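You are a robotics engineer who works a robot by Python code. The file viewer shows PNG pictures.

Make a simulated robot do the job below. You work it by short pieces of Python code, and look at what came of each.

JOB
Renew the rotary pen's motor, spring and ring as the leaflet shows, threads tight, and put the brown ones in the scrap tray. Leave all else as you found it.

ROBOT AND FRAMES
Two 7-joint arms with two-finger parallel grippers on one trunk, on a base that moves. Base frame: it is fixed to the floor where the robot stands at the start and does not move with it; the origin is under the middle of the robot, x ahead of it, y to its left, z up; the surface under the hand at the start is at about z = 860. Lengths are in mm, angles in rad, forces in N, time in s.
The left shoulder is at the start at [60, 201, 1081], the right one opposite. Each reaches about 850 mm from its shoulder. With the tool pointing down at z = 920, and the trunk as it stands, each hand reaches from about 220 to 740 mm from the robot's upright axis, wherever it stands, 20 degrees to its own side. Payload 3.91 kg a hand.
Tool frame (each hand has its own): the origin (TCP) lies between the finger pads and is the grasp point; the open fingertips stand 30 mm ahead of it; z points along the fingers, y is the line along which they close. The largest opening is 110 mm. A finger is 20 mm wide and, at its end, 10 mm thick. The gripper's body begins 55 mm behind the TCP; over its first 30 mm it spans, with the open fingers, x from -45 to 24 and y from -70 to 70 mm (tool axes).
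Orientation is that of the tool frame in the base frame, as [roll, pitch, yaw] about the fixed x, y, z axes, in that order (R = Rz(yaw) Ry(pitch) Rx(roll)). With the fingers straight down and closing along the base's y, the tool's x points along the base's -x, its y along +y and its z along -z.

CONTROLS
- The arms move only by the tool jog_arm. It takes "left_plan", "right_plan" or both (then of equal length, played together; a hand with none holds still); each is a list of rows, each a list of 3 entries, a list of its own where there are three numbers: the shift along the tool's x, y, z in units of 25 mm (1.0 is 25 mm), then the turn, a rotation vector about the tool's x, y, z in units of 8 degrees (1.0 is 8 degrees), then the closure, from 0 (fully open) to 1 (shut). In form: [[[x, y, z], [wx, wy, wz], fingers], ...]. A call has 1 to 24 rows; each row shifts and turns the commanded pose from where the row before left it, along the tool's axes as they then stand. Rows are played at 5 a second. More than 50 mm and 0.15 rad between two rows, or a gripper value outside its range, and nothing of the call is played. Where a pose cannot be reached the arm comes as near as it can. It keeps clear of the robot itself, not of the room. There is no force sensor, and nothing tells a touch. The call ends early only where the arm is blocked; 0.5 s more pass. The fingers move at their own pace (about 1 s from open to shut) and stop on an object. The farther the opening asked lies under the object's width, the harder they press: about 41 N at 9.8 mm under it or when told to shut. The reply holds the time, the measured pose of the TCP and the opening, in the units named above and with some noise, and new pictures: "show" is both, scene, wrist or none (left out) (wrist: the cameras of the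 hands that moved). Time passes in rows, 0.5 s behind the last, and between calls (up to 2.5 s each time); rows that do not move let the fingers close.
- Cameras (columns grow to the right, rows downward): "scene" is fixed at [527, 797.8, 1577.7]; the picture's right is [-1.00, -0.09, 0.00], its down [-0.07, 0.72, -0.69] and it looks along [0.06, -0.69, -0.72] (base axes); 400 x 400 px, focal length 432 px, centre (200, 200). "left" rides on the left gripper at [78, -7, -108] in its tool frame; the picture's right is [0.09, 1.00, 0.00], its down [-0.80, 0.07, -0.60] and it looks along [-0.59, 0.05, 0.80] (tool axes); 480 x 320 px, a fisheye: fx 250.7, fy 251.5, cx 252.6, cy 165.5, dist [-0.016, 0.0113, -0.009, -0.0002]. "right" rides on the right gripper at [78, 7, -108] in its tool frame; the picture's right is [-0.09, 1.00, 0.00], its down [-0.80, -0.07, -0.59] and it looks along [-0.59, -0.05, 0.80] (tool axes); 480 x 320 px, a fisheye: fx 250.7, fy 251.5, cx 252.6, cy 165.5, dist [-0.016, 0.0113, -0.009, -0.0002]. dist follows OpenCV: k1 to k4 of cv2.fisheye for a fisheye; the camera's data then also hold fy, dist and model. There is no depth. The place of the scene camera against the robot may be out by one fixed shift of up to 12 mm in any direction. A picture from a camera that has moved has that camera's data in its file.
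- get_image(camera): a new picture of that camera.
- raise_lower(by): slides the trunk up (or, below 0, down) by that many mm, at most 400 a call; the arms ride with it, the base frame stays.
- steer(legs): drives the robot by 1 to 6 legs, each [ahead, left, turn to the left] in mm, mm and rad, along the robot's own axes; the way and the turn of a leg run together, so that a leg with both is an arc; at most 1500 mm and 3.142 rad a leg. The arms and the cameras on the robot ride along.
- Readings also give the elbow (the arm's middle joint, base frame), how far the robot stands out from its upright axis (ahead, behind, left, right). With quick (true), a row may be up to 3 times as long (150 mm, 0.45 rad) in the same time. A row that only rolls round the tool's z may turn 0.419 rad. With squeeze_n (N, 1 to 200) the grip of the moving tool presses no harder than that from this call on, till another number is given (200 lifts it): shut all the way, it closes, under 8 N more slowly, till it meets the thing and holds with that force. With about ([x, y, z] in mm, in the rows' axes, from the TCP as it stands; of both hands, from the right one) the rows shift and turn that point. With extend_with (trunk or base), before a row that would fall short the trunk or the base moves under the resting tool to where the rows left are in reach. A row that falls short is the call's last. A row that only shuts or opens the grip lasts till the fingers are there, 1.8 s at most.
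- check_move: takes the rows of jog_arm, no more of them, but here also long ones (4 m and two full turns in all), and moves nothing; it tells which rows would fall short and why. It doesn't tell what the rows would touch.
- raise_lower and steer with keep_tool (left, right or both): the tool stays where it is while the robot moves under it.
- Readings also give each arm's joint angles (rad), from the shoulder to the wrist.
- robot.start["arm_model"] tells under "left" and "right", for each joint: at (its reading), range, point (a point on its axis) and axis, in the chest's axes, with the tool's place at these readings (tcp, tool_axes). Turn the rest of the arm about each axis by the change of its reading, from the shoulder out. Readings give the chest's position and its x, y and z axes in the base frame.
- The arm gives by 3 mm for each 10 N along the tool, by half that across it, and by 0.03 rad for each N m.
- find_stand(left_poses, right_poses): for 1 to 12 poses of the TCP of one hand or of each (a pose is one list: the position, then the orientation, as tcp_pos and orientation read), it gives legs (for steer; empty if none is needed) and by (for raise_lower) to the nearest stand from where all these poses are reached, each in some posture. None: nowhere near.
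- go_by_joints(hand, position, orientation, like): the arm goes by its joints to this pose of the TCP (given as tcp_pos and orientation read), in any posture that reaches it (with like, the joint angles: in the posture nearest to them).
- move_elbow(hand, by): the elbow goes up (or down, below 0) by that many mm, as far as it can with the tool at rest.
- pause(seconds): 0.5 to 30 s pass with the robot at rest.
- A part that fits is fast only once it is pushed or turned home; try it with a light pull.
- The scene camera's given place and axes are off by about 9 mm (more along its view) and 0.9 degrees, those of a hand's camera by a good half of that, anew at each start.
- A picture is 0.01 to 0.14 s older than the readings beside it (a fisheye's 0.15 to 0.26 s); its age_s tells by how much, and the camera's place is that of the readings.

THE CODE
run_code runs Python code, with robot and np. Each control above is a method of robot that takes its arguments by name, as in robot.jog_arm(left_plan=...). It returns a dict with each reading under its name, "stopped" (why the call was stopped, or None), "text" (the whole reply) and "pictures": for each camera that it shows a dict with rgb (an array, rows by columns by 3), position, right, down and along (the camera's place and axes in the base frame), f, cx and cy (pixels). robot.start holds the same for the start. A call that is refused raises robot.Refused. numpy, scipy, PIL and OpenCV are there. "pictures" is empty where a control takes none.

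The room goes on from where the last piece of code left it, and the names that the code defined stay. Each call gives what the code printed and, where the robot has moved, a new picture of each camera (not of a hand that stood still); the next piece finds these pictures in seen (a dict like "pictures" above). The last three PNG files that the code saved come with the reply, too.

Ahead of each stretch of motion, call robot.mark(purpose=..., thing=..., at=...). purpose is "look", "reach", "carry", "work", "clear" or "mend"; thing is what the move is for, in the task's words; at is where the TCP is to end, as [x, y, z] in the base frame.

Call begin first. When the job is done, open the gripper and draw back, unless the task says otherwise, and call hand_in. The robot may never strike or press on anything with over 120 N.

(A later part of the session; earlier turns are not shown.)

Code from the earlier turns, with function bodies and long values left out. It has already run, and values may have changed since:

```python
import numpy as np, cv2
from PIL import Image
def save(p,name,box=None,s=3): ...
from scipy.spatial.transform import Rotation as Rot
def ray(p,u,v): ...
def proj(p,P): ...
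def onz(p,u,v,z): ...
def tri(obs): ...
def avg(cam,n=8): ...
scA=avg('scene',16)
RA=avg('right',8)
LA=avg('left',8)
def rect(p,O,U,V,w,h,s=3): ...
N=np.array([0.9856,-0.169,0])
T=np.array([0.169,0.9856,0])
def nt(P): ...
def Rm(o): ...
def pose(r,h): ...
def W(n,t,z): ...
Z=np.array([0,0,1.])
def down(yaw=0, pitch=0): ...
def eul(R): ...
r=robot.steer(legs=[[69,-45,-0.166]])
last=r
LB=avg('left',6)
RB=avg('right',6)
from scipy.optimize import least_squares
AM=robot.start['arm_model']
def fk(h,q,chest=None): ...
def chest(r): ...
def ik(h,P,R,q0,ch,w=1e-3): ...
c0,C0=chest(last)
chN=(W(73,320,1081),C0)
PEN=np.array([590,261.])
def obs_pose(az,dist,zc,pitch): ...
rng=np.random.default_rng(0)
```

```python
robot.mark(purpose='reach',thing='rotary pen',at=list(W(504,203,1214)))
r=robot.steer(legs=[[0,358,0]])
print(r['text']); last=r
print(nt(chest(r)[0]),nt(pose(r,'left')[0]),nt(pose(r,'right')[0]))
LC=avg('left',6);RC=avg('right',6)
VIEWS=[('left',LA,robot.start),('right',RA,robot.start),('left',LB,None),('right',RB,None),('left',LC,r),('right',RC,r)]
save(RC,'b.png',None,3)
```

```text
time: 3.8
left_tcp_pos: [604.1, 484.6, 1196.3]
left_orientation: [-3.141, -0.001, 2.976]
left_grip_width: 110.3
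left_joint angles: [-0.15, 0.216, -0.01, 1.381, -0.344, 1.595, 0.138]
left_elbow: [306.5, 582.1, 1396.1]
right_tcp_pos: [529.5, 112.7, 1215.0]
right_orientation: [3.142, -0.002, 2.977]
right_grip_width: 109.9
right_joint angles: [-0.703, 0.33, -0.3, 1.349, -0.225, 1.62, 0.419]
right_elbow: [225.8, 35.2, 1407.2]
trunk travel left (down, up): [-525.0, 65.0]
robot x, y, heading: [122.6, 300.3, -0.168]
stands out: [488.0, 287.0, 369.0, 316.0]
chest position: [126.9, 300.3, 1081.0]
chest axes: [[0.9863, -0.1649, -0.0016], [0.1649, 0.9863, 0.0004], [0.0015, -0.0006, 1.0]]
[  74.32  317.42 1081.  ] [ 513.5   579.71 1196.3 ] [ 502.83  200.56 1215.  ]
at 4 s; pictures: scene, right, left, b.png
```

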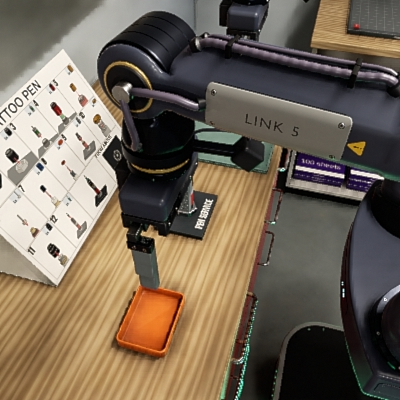

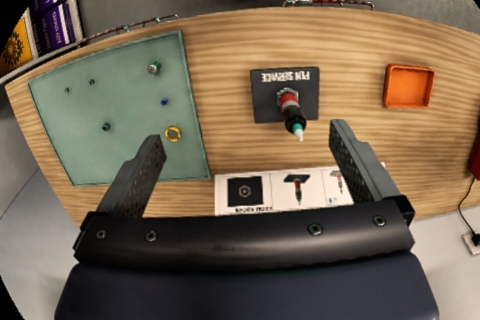

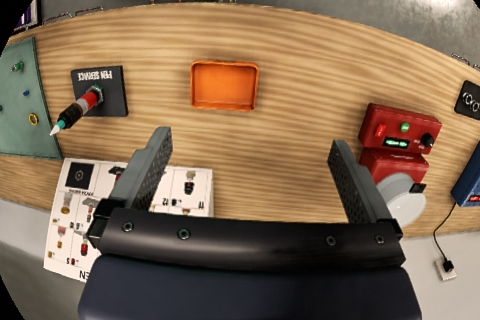

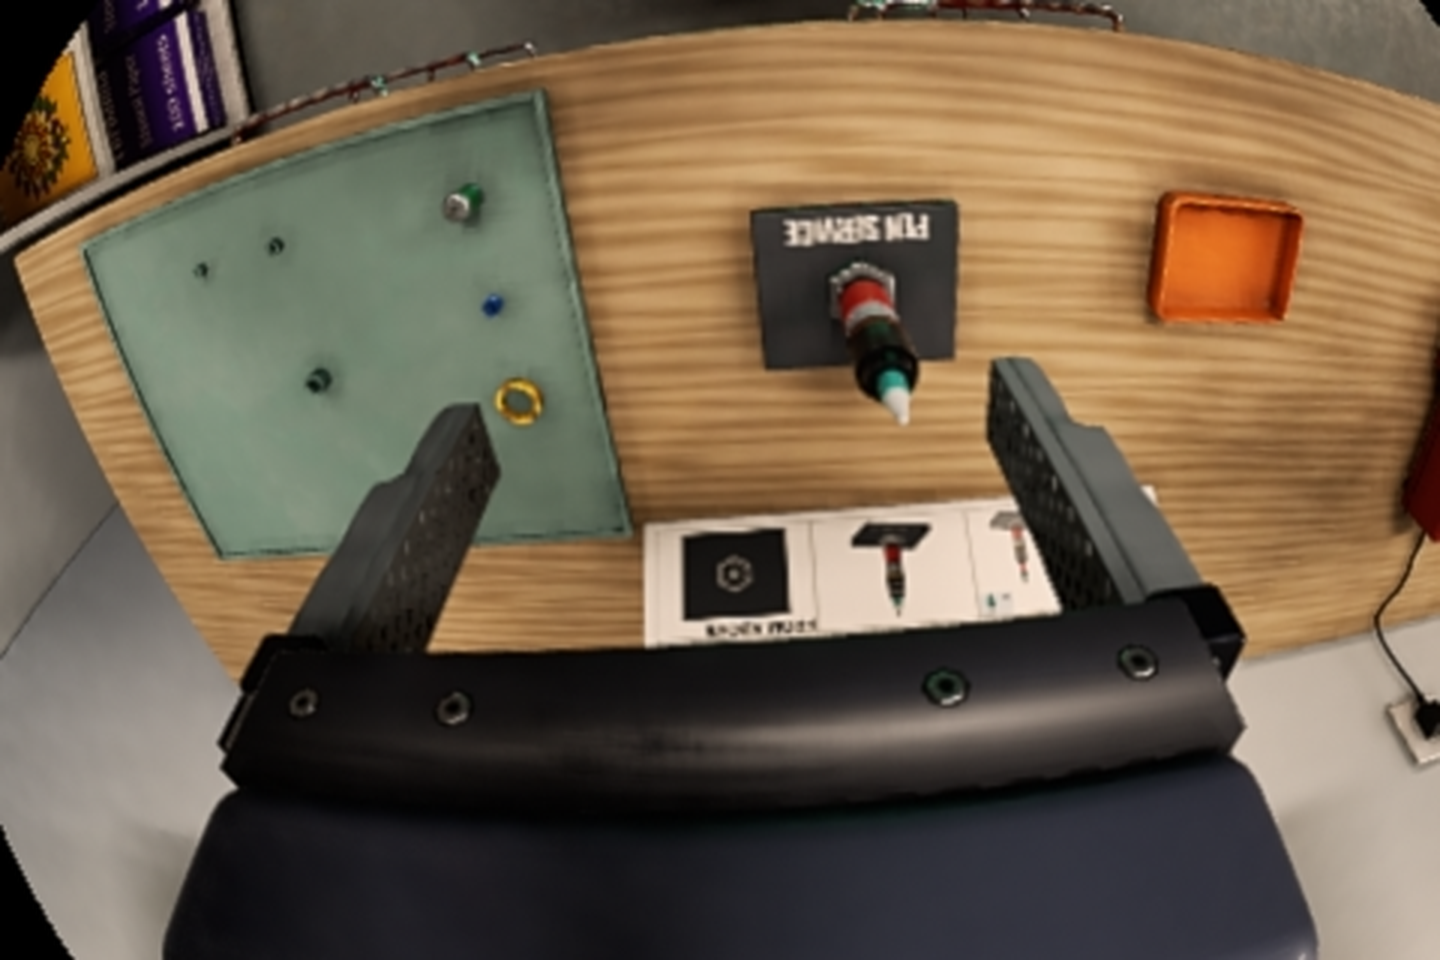

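```python
cmd={h:list(pose(last,h))+[0.0] for h in('left','right')}
LOG=[]
def G(w): return float(np.clip(1-w/110.,0,1))
def seg(p0,R0,g0,p1,R1,g1,v=40,w=0.14,n=None):
    rv=Rot.from_matrix(R0.T@R1).as_rotvec()
    if n is None: n=max(1,int(np.ceil(max(np.linalg.norm(p1-p0)/v,np.linalg.norm(rv)/w)-1e-6)))
    return [(p0+(p1-p0)*s,R0@Rot.from_rotvec(rv*s).as_matrix(),g0+(g1-g0)*s) for s in np.arange(1,n+1)/n]
def torows(start,poses):
    p,R=start[0],start[1]; rows=[]
    for p1,R1,g in poses:
        rows.append([[float(x) for x in R.T@(p1-p)/25],[float(x) for x in Rot.from_matrix(R.T@R1).as_rotvec()/np.radians(8)],float(np.clip(g,0,1))]); p,R=p1,R1
    return rows
def yawof(R): 
    x=-R[:,0]; return np.degrees(np.arctan2(x@T,x@N))
def rep(r,h):
    p,R=pose(r,h); e=nt(p)-nt(cmd[h][0]); er=Rot.from_matrix(R@cmd[h][1].T).as_rotvec()
    print(h[0],'t',r['time'],'at',nt(p),'err',e,'rot(mrad)',nt(er)*1000,'yaw %.1f'%yawof(R),'w',r[h+'_grip_width'],'q',np.array(r[h+'_joint angles']),r['stopped'] or '')
def play(h,poses,**kw):
    global last
    for i in range(0,len(poses),24):
        ch=poses[i:i+24]
        r=robot.jog_arm(**{h+'_plan':torows(cmd[h],ch)},**kw); last=r
        cmd[h]=list(ch[-1]); LOG.append((h,ch[-1],r)); rep(r,h)
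        if r['stopped']:
            print(r['text']); cmd[h]=list(pose(r,h))+[ch[-1][2]]; raise RuntimeError('stopped')
    return r
def way(h,*pts,start=None):
    c=start or cmd[h]; out=[]
    for d in pts:
        p=W(*d['p']) if 'p' in d else c[0]+(W(*d['d']) if 'd' in d else 0)
        R=d.get('R',c[1]); g=d.get('g',c[2])
        out+=seg(c[0],c[1],c[2] if not d.get('now') else g,p,R,g,d.get('v',40),d.get('w',0.14),d.get('n')); c=out[-1]
    return out
def mark(pu,th,a): robot.mark(purpose=pu,thing=th,at=[float(x) for x in W(*a)])
mark('look','leaflet',(725,290,1095))
r=play('right',way('right',dict(p=(725,290,1095),R=down(0,41),v=35)))
RD=avg('right',10); VIEWS.append(('right',RD,r))
save(RD['rgb'][::-1,::-1],'a.png',None,3)
```

```text
r t 6.4 at [ 722.03  290.8  1096.  ] err [-2.95  0.81  1.  ] rot(mrad) [-1.96 -2.42 -3.48] yaw -0.1 w 109.9 q [-0.7   0.78 -0.42  1.32 -0.5   0.59  0.7 ]
at 6 s; pictures: scene, right, a.png
```

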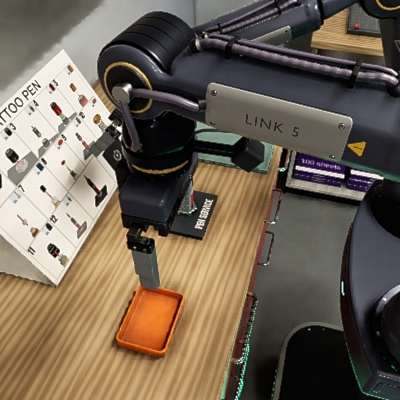

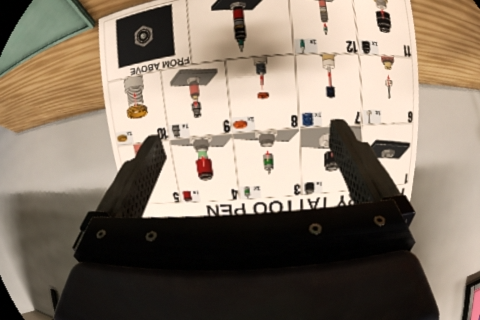

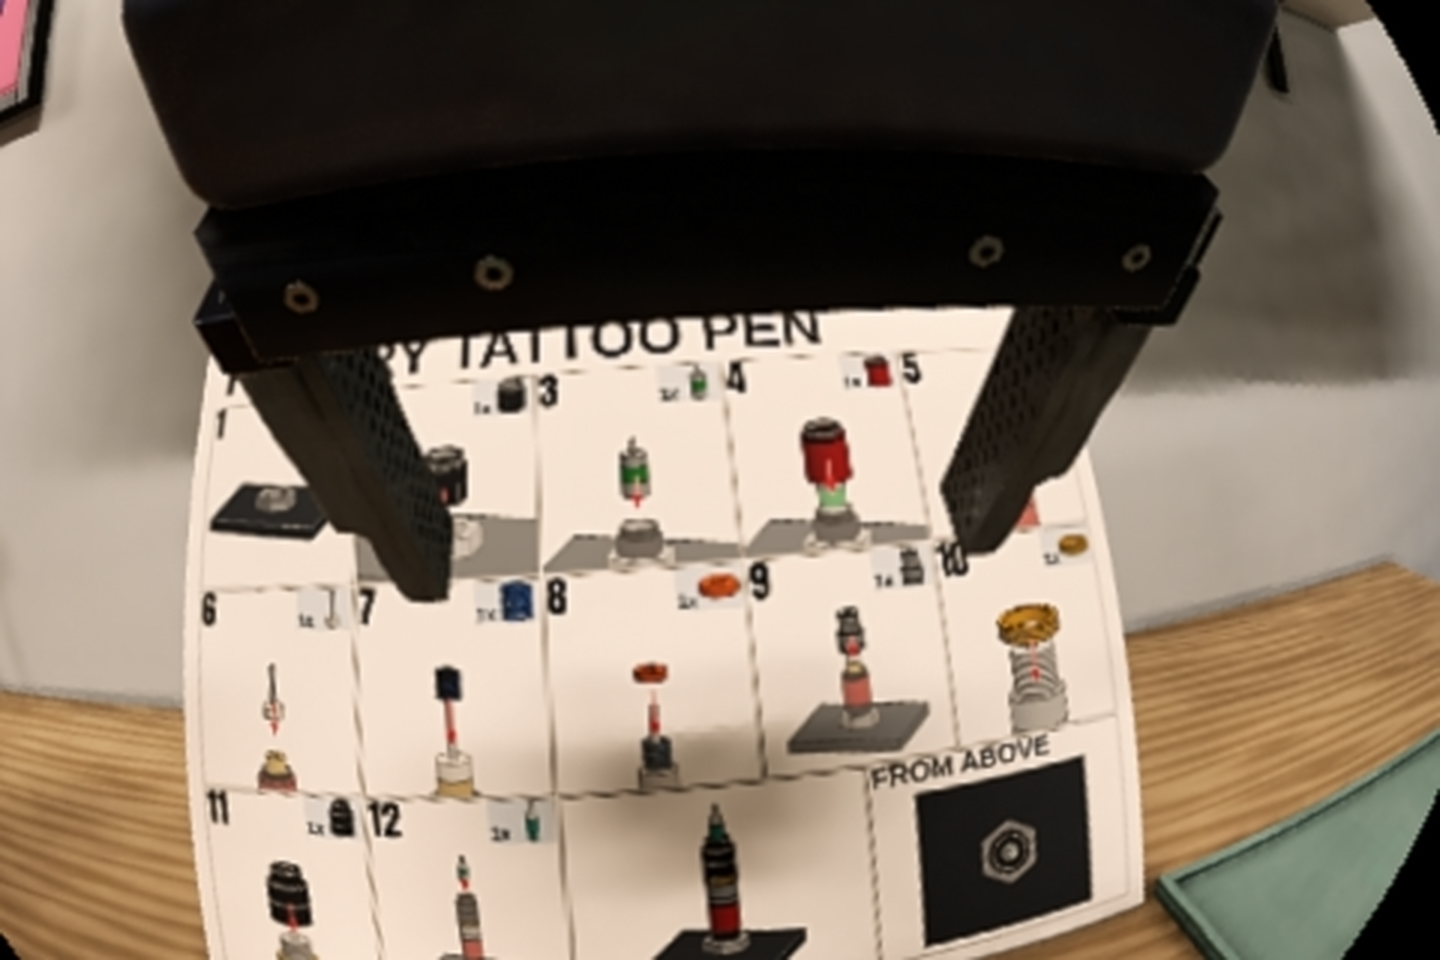

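```python
f=RD['rgb'][::-1,::-1]
save(f,'a.png',(60,185,260,275),8)
save(f,'b.png',(240,170,390,320),8)
save(f,'c.png',(130,110,330,200),8)
```

```text
at 6 s; pictures: a.png, b.png, c.png
```

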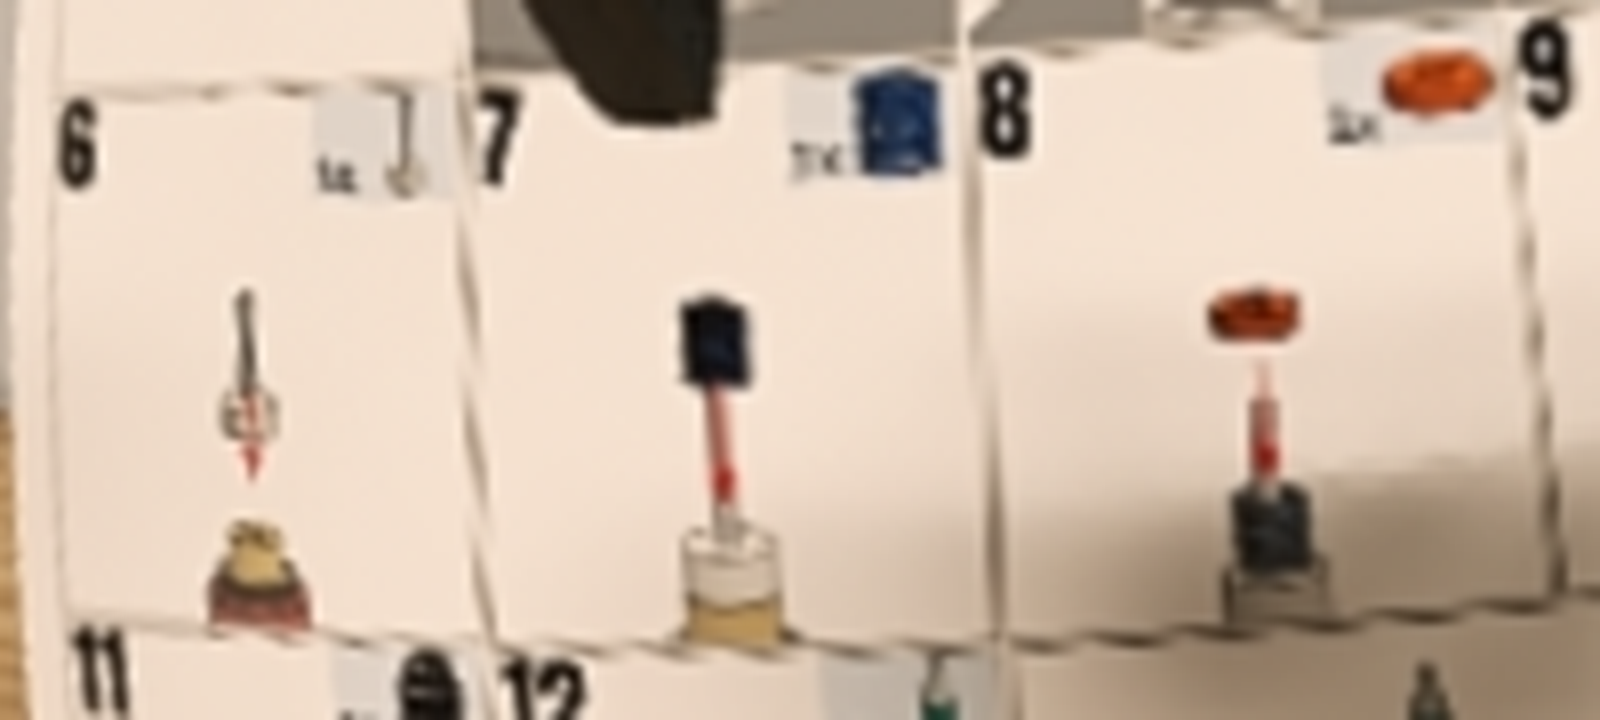

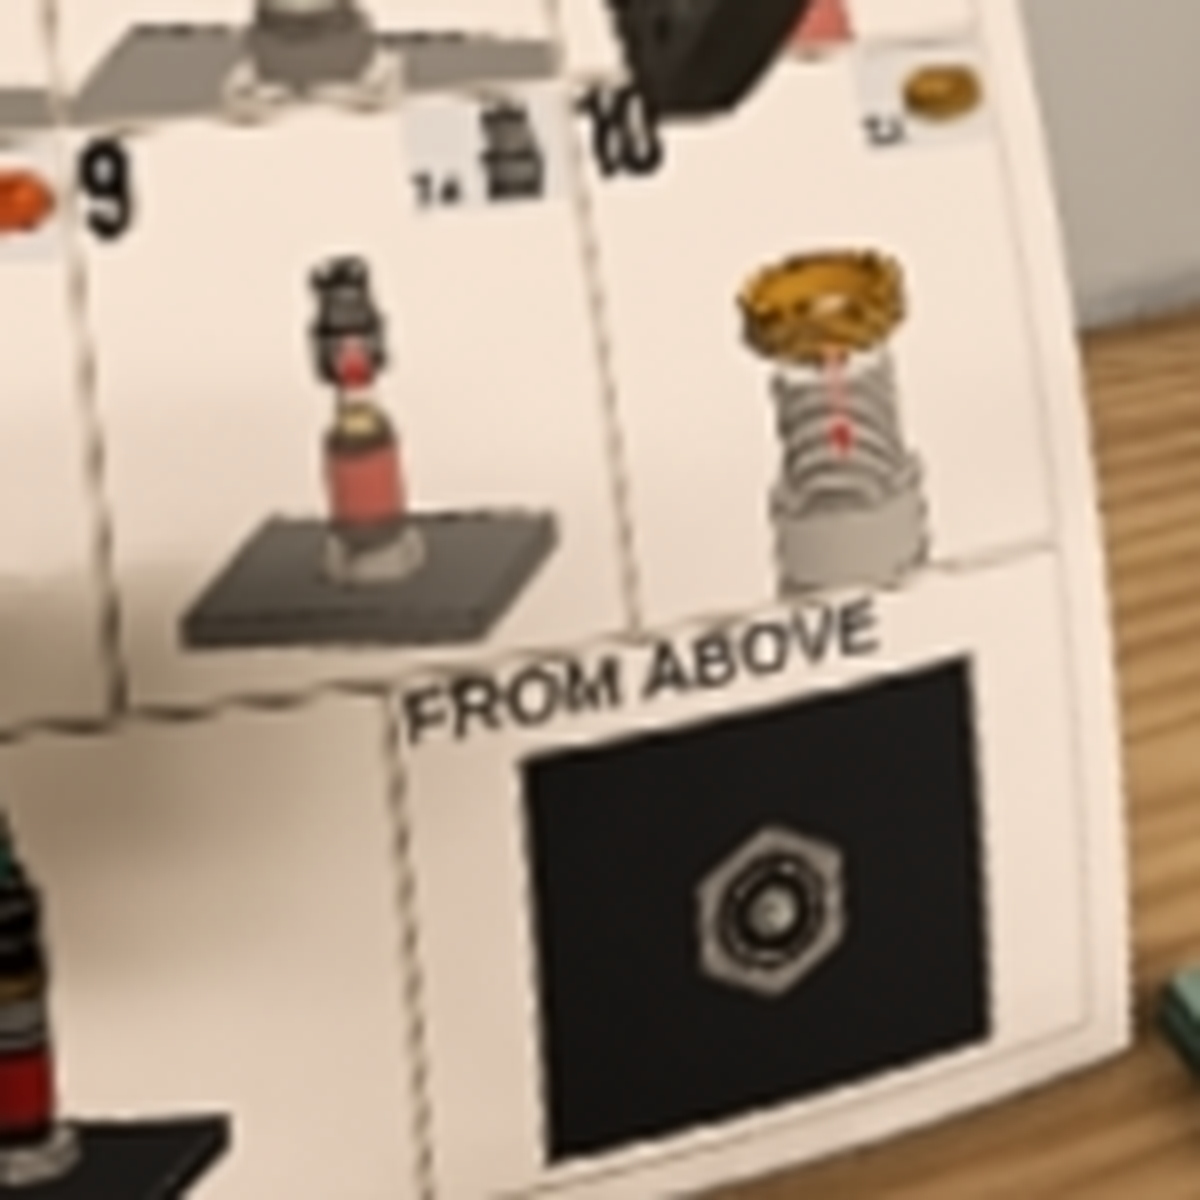

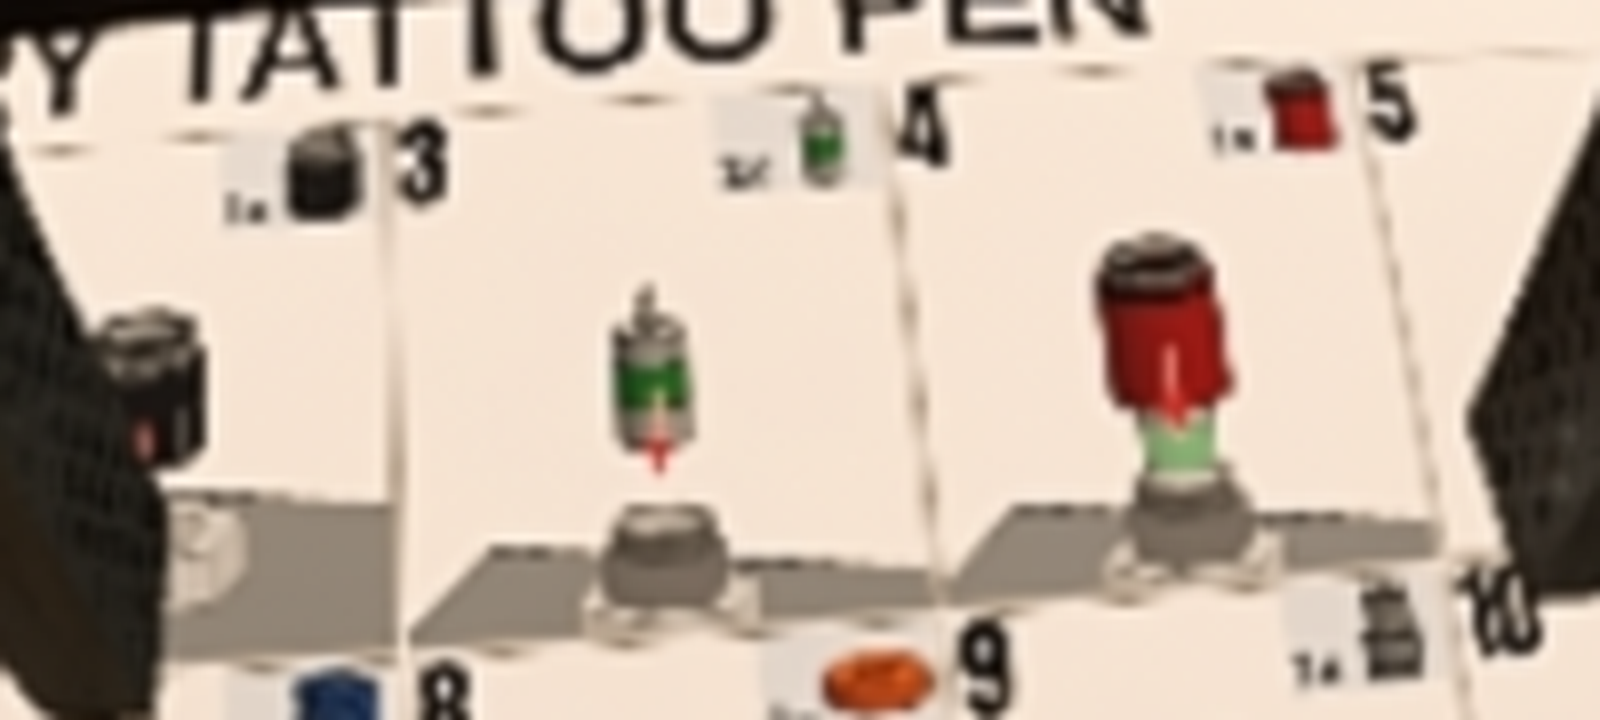

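```python
ch=chest(last)
PL,RL=obs_pose(-38,235,1005,10)
qL,e=ik('left',PL,RL,np.array([0.7,1.5,0.65,2.2,2.15,1.1,-1.0]),ch); print(nt(PL),qL,e)
q0=np.array(last['left_joint angles'])
for s in np.linspace(0,1,11):
    P,R,pts=fk('left',q0+(qL-q0)*s,ch)
    print('%.1f'%s,'tip',nt(P+30*R[:,2]),'cam',nt(P+R@[78,0,-108]),'wrist',nt(pts[5]),'elbow',nt(pts[3]))
```

```text
[499.29 331.85 946.94] [ 0.74  1.49  0.64  2.27  2.17  1.17 -1.07] 1.134387072822349e-05
0.0 tip [ 512.43  581.54 1165.83] cam [ 434.32  581.39 1303.77] wrist [ 512.19  581.72 1400.83] elbow [ 203.26  624.15 1393.66]
0.1 tip [ 497.32  509.18 1100.23] cam [ 450.34  555.21 1244.46] wrist [ 546.31  566.03 1322.91] elbow [ 245.38  623.82 1381.16]
0.2 tip [ 471.92  442.7  1057.39] cam [ 454.62  531.34 1187.66] wrist [ 563.92  554.78 1242.31] elbow [ 285.17  628.6  1361.26]
0.3 tip [ 448.52  385.01 1038.2 ] cam [ 449.47  508.44 1137.66] wrist [ 565.29  545.73 1163.71] elbow [ 321.07  637.96 1334.44]
0.4 tip [ 436.71  339.44 1037.2 ] cam [ 438.6   486.07 1097.38] wrist [ 552.03  536.89 1091.37] elbow [ 351.65  651.13 1301.37]
0.5 tip [ 440.92  308.65 1044.69] cam [ 426.2   464.78 1067.74] wrist [ 526.78  526.81 1028.75] elbow [ 375.76  667.06 1262.89]
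0.6 tip [ 459.51  293.38 1049.93] cam [ 415.82  445.74 1047.54] wrist [492.92 514.72 978.38] elbow [ 392.52  684.55 1219.97]
0.7 tip [ 485.79  291.65 1044.4 ] cam [ 409.42  430.16 1033.99] wrist [454.11 500.61 941.66] elbow [ 401.41  702.28 1173.7 ]
0.8 tip [ 510.48  298.72 1024.25] cam [ 406.85  418.67 1023.81] wrist [413.85 485.24 918.9 ] elbow [ 402.26  718.87 1125.22]
0.9 tip [524.7  308.18 991.27] cam [ 406.24  410.92 1014.44] wrist [375.16 469.89 909.36] elbow [ 395.26  732.95 1075.74]
1.0 tip [522.57 313.66 952.15] cam [ 404.8   405.67 1005.  ] wrist [340.25 456.21 911.39] elbow [ 380.98  743.25 1026.43]
at 6 s; pictures: none, as the robot has not moved
```

```python
mark('reach','cartridge',(590,261,1095))
r=play('right',way('right',dict(p=(590,261,1095),R=down(10),g=G(50),v=35)))
RE=avg('right',8); VIEWS.append(('right',RE,r))
P1=PL+[0,0,50]; q1,e=ik('left',P1,RL,qL,ch)
mark('reach','rotary pen',nt(P1))
r=robot.go_by_joints(hand='left',position=list(P1),orientation=eul(RL),like=list(q1)); last=r
cmd['left']=[P1,RL,0.0]; rep(r,'left'); print(nt(np.array(r['left_elbow']))); rep(r,'right')
LE=avg('left',8); VIEWS.append(('left',LE,r))
save(RE,'a.png',None,3); save(LE,'b.png',None,3)
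```

```text
r t 8.2 at [ 587.65  261.47 1096.  ] err [-2.33  0.48  1.  ] rot(mrad) [-0.06 -3.06  0.88] yaw 10.1 w 50.4 q [-0.54  0.66 -0.17  1.27 -0.22  1.35  0.28] 
Traceback (most recent call last):
  File "code14", line 7, in <module>
    r=robot.go_by_joints(hand='left',position=list(P1),orientation=eul(RL),like=list(q1)); last=r
Refused: it found no way there; nothing moved
at 8 s; pictures: scene, right
```

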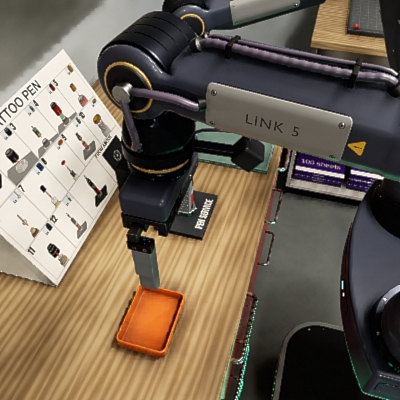

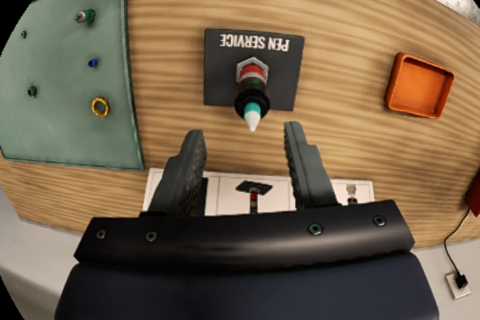

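```python
ch=chest(last); q0=np.array(last['left_joint angles'])
def jpath(h,q0,q1,n,P0,R0,P1,R1,g=0.):
    Pa,Ra,_=fk(h,q0,ch); Pb,Rb,_=fk(h,q1,ch); out=[]
    for s in np.arange(1,n+1)/n:
        P,R,_=fk(h,q0+(q1-q0)*s,ch)
        P=P+(1-s)*(P0-Pa)+s*(P1-Pb)
        R=Rot.from_rotvec((1-s)*Rot.from_matrix(R0@Ra.T).as_rotvec()+s*Rot.from_matrix(R1@Rb.T).as_rotvec()).as_matrix()@R
        out.append((P,R,g))
    return out
cmd['left']=list(pose(last,'left'))+[0.]
pp=jpath('left',q0,q1,24,*cmd['left'][:2],P1,RL)
rows=torows(cmd['left'],pp)
print(max(np.linalg.norm(r[0])*25 for r in rows),max(np.linalg.norm(r[1])*np.radians(8) for r in rows))
c=robot.check_move(left_plan=rows); print(c['text'])
save(RE,'a.png',None,3)
```

```text
42.06197234940113 0.15685850383651606
every row is in reach
at 8 s; pictures: scene, a.png
```

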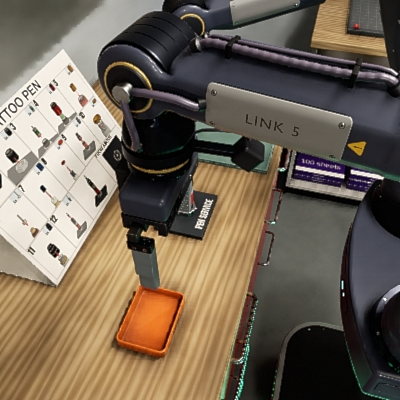

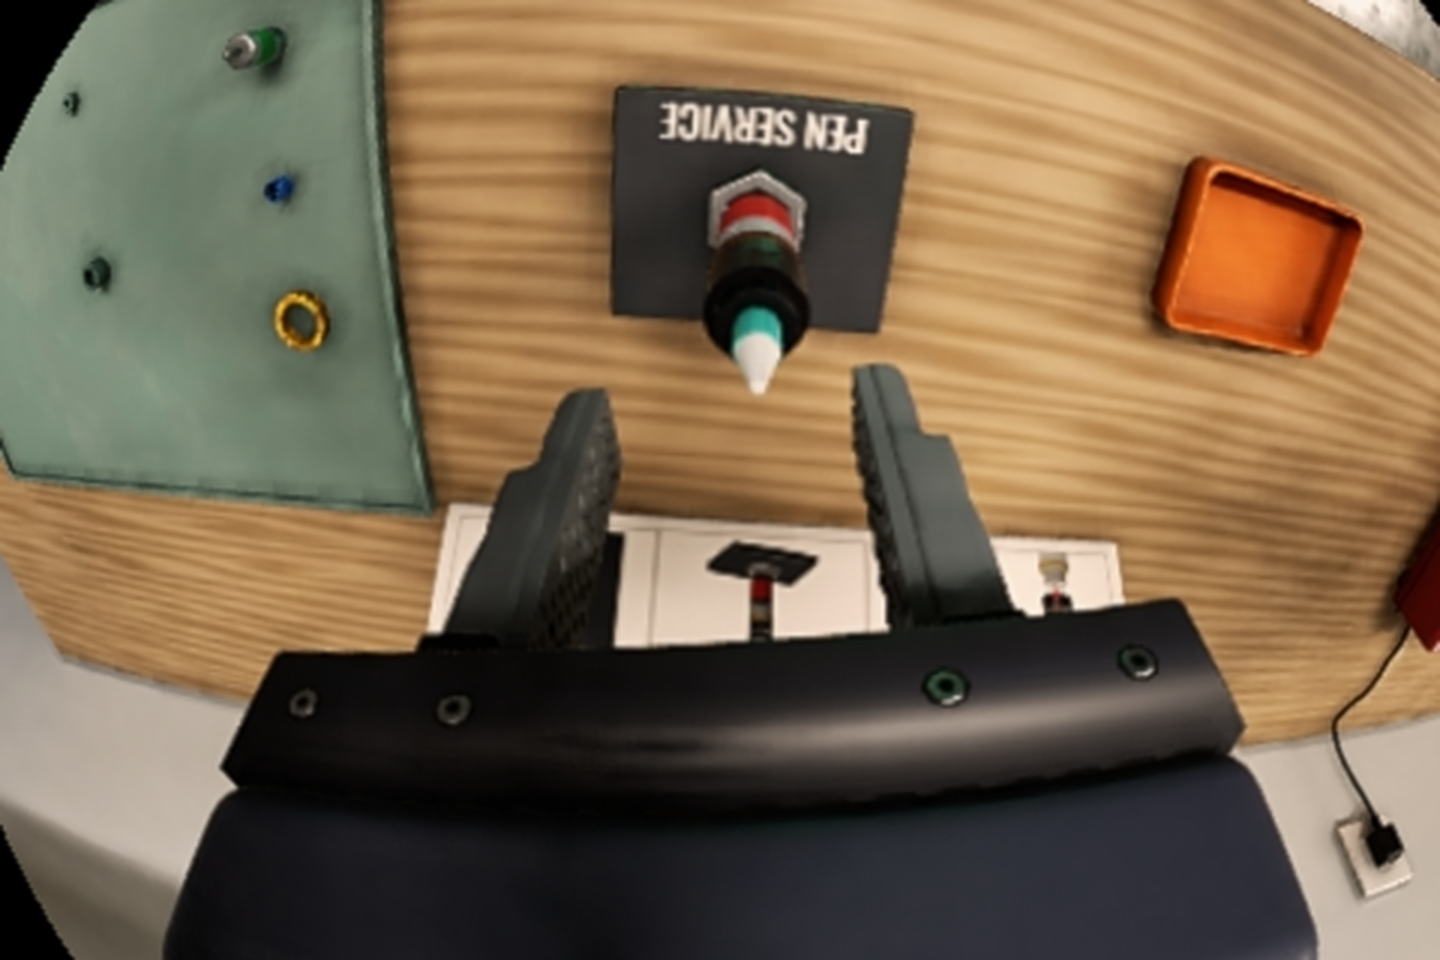

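```python
dense=[tuple(cmd['left'])]+jpath('left',q0,q1,480,*cmd['left'][:2],P1,RL)
def resample(dense,v=45,w=0.145):
    c=[0]
    for a,b in zip(dense[:-1],dense[1:]):
        c.append(c[-1]+max(np.linalg.norm(b[0]-a[0])/v,Rot.from_matrix(a[1].T@b[1]).magnitude()/w,1e-9))
    n=int(np.ceil(c[-1])); idx=np.minimum(np.searchsorted(c,np.arange(1,n+1)/n*c[-1]),len(dense)-1); idx[-1]=len(dense)-1
    return [dense[i] for i in idx]
pp=resample(dense,w=0.141); print(len(pp))
mark('reach','rotary pen',nt(P1))
r=play('left',pp)
print(nt(np.array(r['left_elbow']))); rep(r,'right')
LE=avg('left',8); VIEWS.append(('left',LE,r))
save(LE,'b.png',None,3)
```

```text
25
l t 14.1 at [ 504.28  329.97 1013.9 ] err [-0.61  0.1   0.75] rot(mrad) [ 4.71 -0.23 -5.33] yaw -21.2 w 110.3 q [ 0.46  1.18  0.53  2.32  2.26  1.39 -0.88] 
l t 14.9 at [499.31 331.14 996.4 ] err [ 0.02 -0.71 -0.54] rot(mrad) [-2.54  4.28 -2.96] yaw -39.7 w 110.3 q [ 0.47  1.2   0.54  2.37  2.37  1.39 -0.87] 
[ 411.86  697.94 1146.1 ]
r t 14.9 at [ 587.87  261.41 1095.9 ] err [-2.11  0.42  0.9 ] rot(mrad) [ 0.28 -5.03 -1.12] yaw 9.9 w 50.4 q [-0.54  0.66 -0.17  1.27 -0.22  1.35  0.28]
at 15 s; pictures: scene, left, b.png
```

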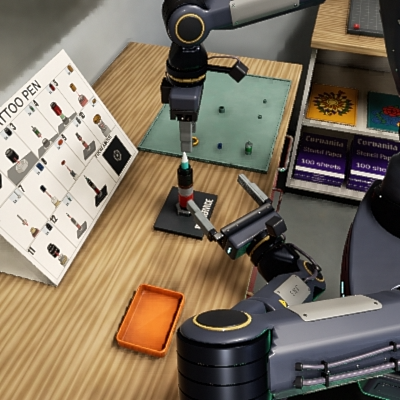

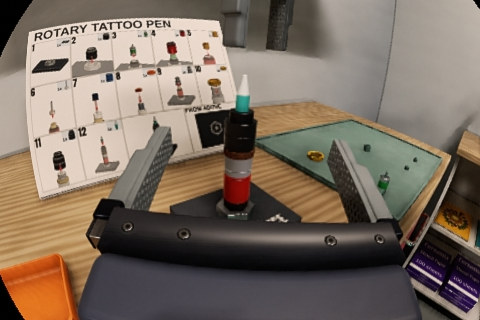

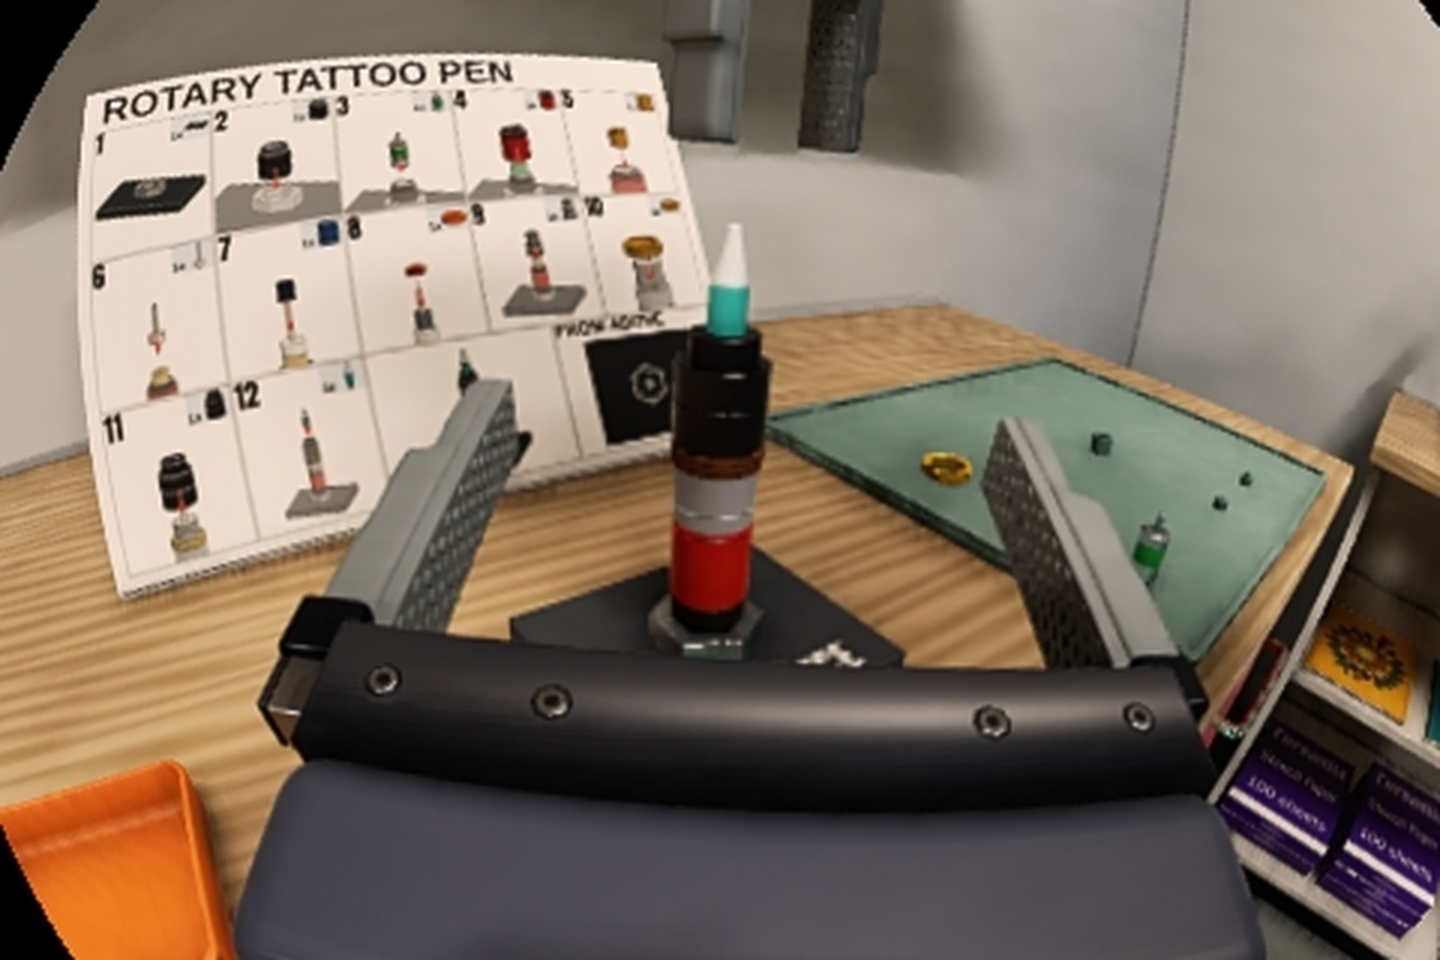

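```python
V=dict(LA=('left',LA),RA=('right',RA),LB=('left',LB),RB=('right',RB),LC=('left',LC),RC=('right',RC),RD=('right',RD),RE=('right',RE),LE=('left',LE),SC=('scene',scA))
O3=dict(
RA=dict(ring=(820,457),spring=(834,365),big=(596,396),p1=(594,241),p2=(475,241),tip=(1241,558),s00=(1081,336),s01=(1224,358),m00=(291,168),m01=(954,177),m11=(870,590)),
LA=dict(ring=(292,431),spring=(285,349),big=(139,359),p1=(127,234),p2=(67,229),tip=(535,590),s00=(508,335),s01=(695,372),s11=(665,504),m01=(363,175)),
LB=dict(ring=(446,359),spring=(435,257),big=(250,307),p1=(228,163),p2=(152,177),tip=(832,443),s00=(710,202),s01=(924,223),s11=(893,381),s10=(698,365),m01=(524,43),m00=(42,131),m10=(130,476),m11=(543,509),A=(554,503)),
RB=dict(spring=(1031,263),big=(791,322),p1=(778,157),p2=(646,170),m00=(421,118),m01=(1123,66),m10=(533,543),s00=(1249,214),s01=(1373,228)),
RC=dict(ring=(519,401),spring=(492,305),big=(318,380),p1=(276,246),p2=(201,270),tip=(904,422),s00=(751,210),s01=(958,201),s11=(955,358),s10=(764,368),m01=(545,90),m00=(82,245),m10=(219,559),m11=(632,535),A=(644,522)),
RE=dict(ring=(301,321),spring=(279,188),big=(96,272),p1=(71,102),tip=(758,388),s00=(616,87),s01=(914,111),s11=(879,332),s10=(611,314),m11=(435,514),A=(448,504),B=(1117,542)),
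LE=dict(ring=(947,467),big=(1101,443),p1=(1219,503),p2=(1245,479),tip=(734,225),s11=(511,620),s00=(905,652),m10=(1055,359),m00=(1327,475),B=(122,598),C=(657,62)),
RD=dict(A=(1440-1143,960-903),m11=(1440-1157,960-880)),
SC=dict(ring=(576,423),spring=(659,437),big=(665,328),p1=(779,350),p2=(794,303),tip=(553,458),s10=(520,562),s00=(653,587),s01=(607,708),s11=(463,680),m10=(567,198),m11=(414,441),m01=(801,514),A=(414,455),B=(171,857),C=(190,148)))
OBS=[(v,k,np.array(uv)/3-.5,0.6) for v,d in O3.items() for k,uv in d.items()]
def corr(p,c):
    q=dict(p); R=np.stack([p['right'],p['down'],p['along']],1); R=R/np.linalg.norm(R,axis=0)
    q['position']=p['position']+R@c[:3]; R=R@Rot.from_rotvec(np.array(c[3:6])/1000).as_matrix()
    q['right'],q['down'],q['along']=R.T; return q
def BA(OBS,extra=None):
    names=sorted({o[1] for o in OBS}); vs=sorted({o[0] for o in OBS}); cams=['left','right','scene']
    X0=[tri([(V[o[0]][1],*o[2]) for o in OBS if o[1]==k])[0] for k in names]
    x0=np.r_[np.zeros(18+6*len(vs)),np.ravel(X0)]
    def un(x): return {c:x[6*i:6*i+6] for i,c in enumerate(cams)},{v:x[18+6*i:24+6*i] for i,v in enumerate(vs)},dict(zip(names,x[18+6*len(vs):].reshape(-1,3)))
    def f(x):
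        c,d,X=un(x); res=[]
        for v in vs:
            p=corr(V[v][1],c[V[v][0]]+d[v]); oo=[o for o in OBS if o[0]==v]
            res.append(((proj(p,np.array([X[o[1]] for o in oo]))-np.array([o[2] for o in oo]))/np.array([o[3] for o in oo])[:,None]).ravel())
        for k in cams: res.append(c[k]/(np.array([4,4,5,8,8,8])*(2 if k=='scene' else 1)))
        for v in vs: res.append(d[v]/np.array([.6,.6,.6,2,2,2]))
        if extra: res.append(extra(c,d,X))
        return np.concatenate(res)
    s=least_squares(f,x0,loss='soft_l1'); c,d,X=un(s.x); print('cost',s.cost,'n',len(OBS))
    sd=np.sqrt(np.diag(np.linalg.inv(s.jac.T@s.jac)))
    for i,k in enumerate(cams): print(k,c[k],'sd',sd[6*i:6*i+6])
    return c,d,X
CAL,DV,X=BA(OBS)
for k,v in X.items(): print(k,nt(v))
for k,v in DV.items(): print(k,v)
```

```text
cost 38.313648249110216 n 101
left [ -1.29  -3.65 -12.39 -11.12   2.93   1.74] sd [1.27 1.82 2.53 4.03 2.14 3.36]
right [ 3.34 -1.23 -1.55 -1.63  3.88  5.02] sd [1.59 1.48 2.28 3.59 2.69 3.09]
scene [ -4.69  10.67 -15.94  10.29 -13.47 -14.6 ] sd [4.47 4.49 5.6  4.82 4.58 4.4 ]
A [787.48  89.65 855.48]
B [786.29 519.93 853.79]
C [ 935.43   96.97 1123.6 ]
big [ 617.88 -137.72  872.24]
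m00 [ 448.8  -353.76  869.26]
m01 [448.22  83.27 864.67]
m10 [ 786.56 -356.33  868.82]
m11 [789.72  82.6  865.3 ]
p1 [ 508.15 -137.81  868.87]
p2 [ 508.07 -217.12  870.26]
ring [659.46  21.85 868.49]
s00 [543.82 198.37 864.69]
s01 [542.65 329.11 866.47]
s10 [655.82 197.51 862.04]
s11 [654.33 329.98 865.27]
spring [583.49  22.53 871.04]
tip [ 600.36  265.02 1034.34]
LA [-0.04  0.36  0.1  -1.31  0.64 -0.17]
LB [-0.14 -0.41 -0.01  1.12 -0.7  -1.17]
LE [ 0.16 -0.03 -0.16 -0.29  0.23  1.67]
RA [-0.26  0.1   0.13  0.06 -1.58  0.91]
RB [ 0.19 -0.16 -0.13  0.96  1.4   0.19]
RC [ 1.18  0.26 -0.52 -1.68  1.3  -0.71]
RD [ 0.06 -0.07  0.    0.18  0.17  0.31]
RE [-0.8  -0.14  0.47  0.07 -1.07 -0.4 ]
SC [-0.02  0.04 -0.03  0.14 -0.16 -0.17]
at 15 s; pictures: none, as the robot has not moved
```

```python
from PIL import ImageDraw
# nominal mounts (camera axes in tool frame), averaged from readings
def mount(h,pairs):
    Rs=[];ps=[]
    for p,r in pairs:
        P,R=pose(r,h); Rs.append(R.T@np.stack([p['right'],p['down'],p['along']],1)); ps.append(R.T@(p['position']-P))
    print(h,np.array(ps)); return np.mean(ps,0),Rot.from_matrix(np.array(Rs)).mean().as_matrix()
MT={h:mount(h,[(p,r) for hh,p,r in VIEWS if hh==h and r is not None]) for h in('left','right')}
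def tcp_of(h,p):
    Rc=np.stack([p['right'],p['down'],p['along']],1); Rc=Rot.from_matrix(Rc).as_matrix(); R=Rc@MT[h][1].T; return p['position']-R@MT[h][0],R
def toolcam(h,c=None):
    p=dict(V['RA'][1]); p['position']=MT[h][0]; p['right'],p['down'],p['along']=MT[h][1].T
    return corr(p,CAL[h] if c is None else c)
def view(p,name,box,s=8,lines=(),gam=1.0,grid=True,ret=False):
    rgb=p['rgb']
    if gam!=1: rgb=(255*(rgb/255.)**gam).astype(np.uint8)
    x0,y0,x1,y1=[int(b) for b in box]
    im=Image.fromarray(rgb).crop((x0,y0,x1,y1)).resize(((x1-x0)*s,(y1-y0)*s),Image.BICUBIC); d=ImageDraw.Draw(im)
    for L,col in lines:
        uv=(proj(p,np.array(L))-[x0,y0]+.5)*s
        if len(uv)==1: a,b=uv[0]; d.line([(a-5,b),(a+5,b)],fill=col); d.line([(a,b-5),(a,b+5)],fill=col)
        else: d.line([tuple(x) for x in uv],fill=col)
    if grid:
        for u in range(-(-x0//10)*10,x1,10): X_=(u-x0+.5)*s; d.line([(X_,0),(X_,8)],fill='yellow'); d.text((X_+2,8),str(u),fill='yellow')
        for v in range(-(-y0//10)*10,y1,10): Y_=(v-y0+.5)*s; d.line([(0,Y_),(8,Y_)],fill='yellow'); d.text((10,Y_-5),str(v),fill='yellow')
    if ret: return im
    im.save(name)
def fingers(w,col='red'):
    L=[]
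    for s in(-1,1):
        y=s*w/2; y2=s*(w/2+10)
        L.append(([(10,y,0),(10,y,30),(-10,y,30),(-10,y,0)],col)); L.append(([(10,y,30),(10,y2,30),(10,y2,10)],col))
    return L
def hcat(ims,name,vert=False):
    if vert:
        o=Image.new('RGB',(max(i.width for i in ims),sum(i.height for i in ims))); y=0
        for i in ims: o.paste(i,(0,y)); y+=i.height
    else:
        o=Image.new('RGB',(sum(i.width for i in ims),max(i.height for i in ims))); x=0
        for i in ims: o.paste(i,(x,0)); x+=i.width
    o.save(name)
def tv(h,p): q=toolcam(h); q['rgb']=p['rgb']; return q
view(tv('right',RE),'a.png',(165,105,325,185),9,fingers(50.4),0.7)
hcat([view(tv('right',RB),'',b,10,fingers(109.9),0.7,ret=True) for b in[(115,120,185,190),(315,105,385,175)]],'b.png')
hcat([view(tv('left',LE),'',b,10,fingers(110.3),0.7,ret=True) for b in[(120,115,190,185),(315,125,385,195)]],'c.png')
```

```text
left [[  77.5    -7.45 -107.56]
 [  78.59   -6.08 -107.12]
 [  77.98   -6.78 -110.45]]
right [[  77.9     7.08 -108.6 ]
 [  77.68    6.15 -107.75]
 [  77.69    8.12 -108.91]
 [  76.54    6.57 -108.83]]
at 15 s; pictures: a.png, b.png, c.png
```

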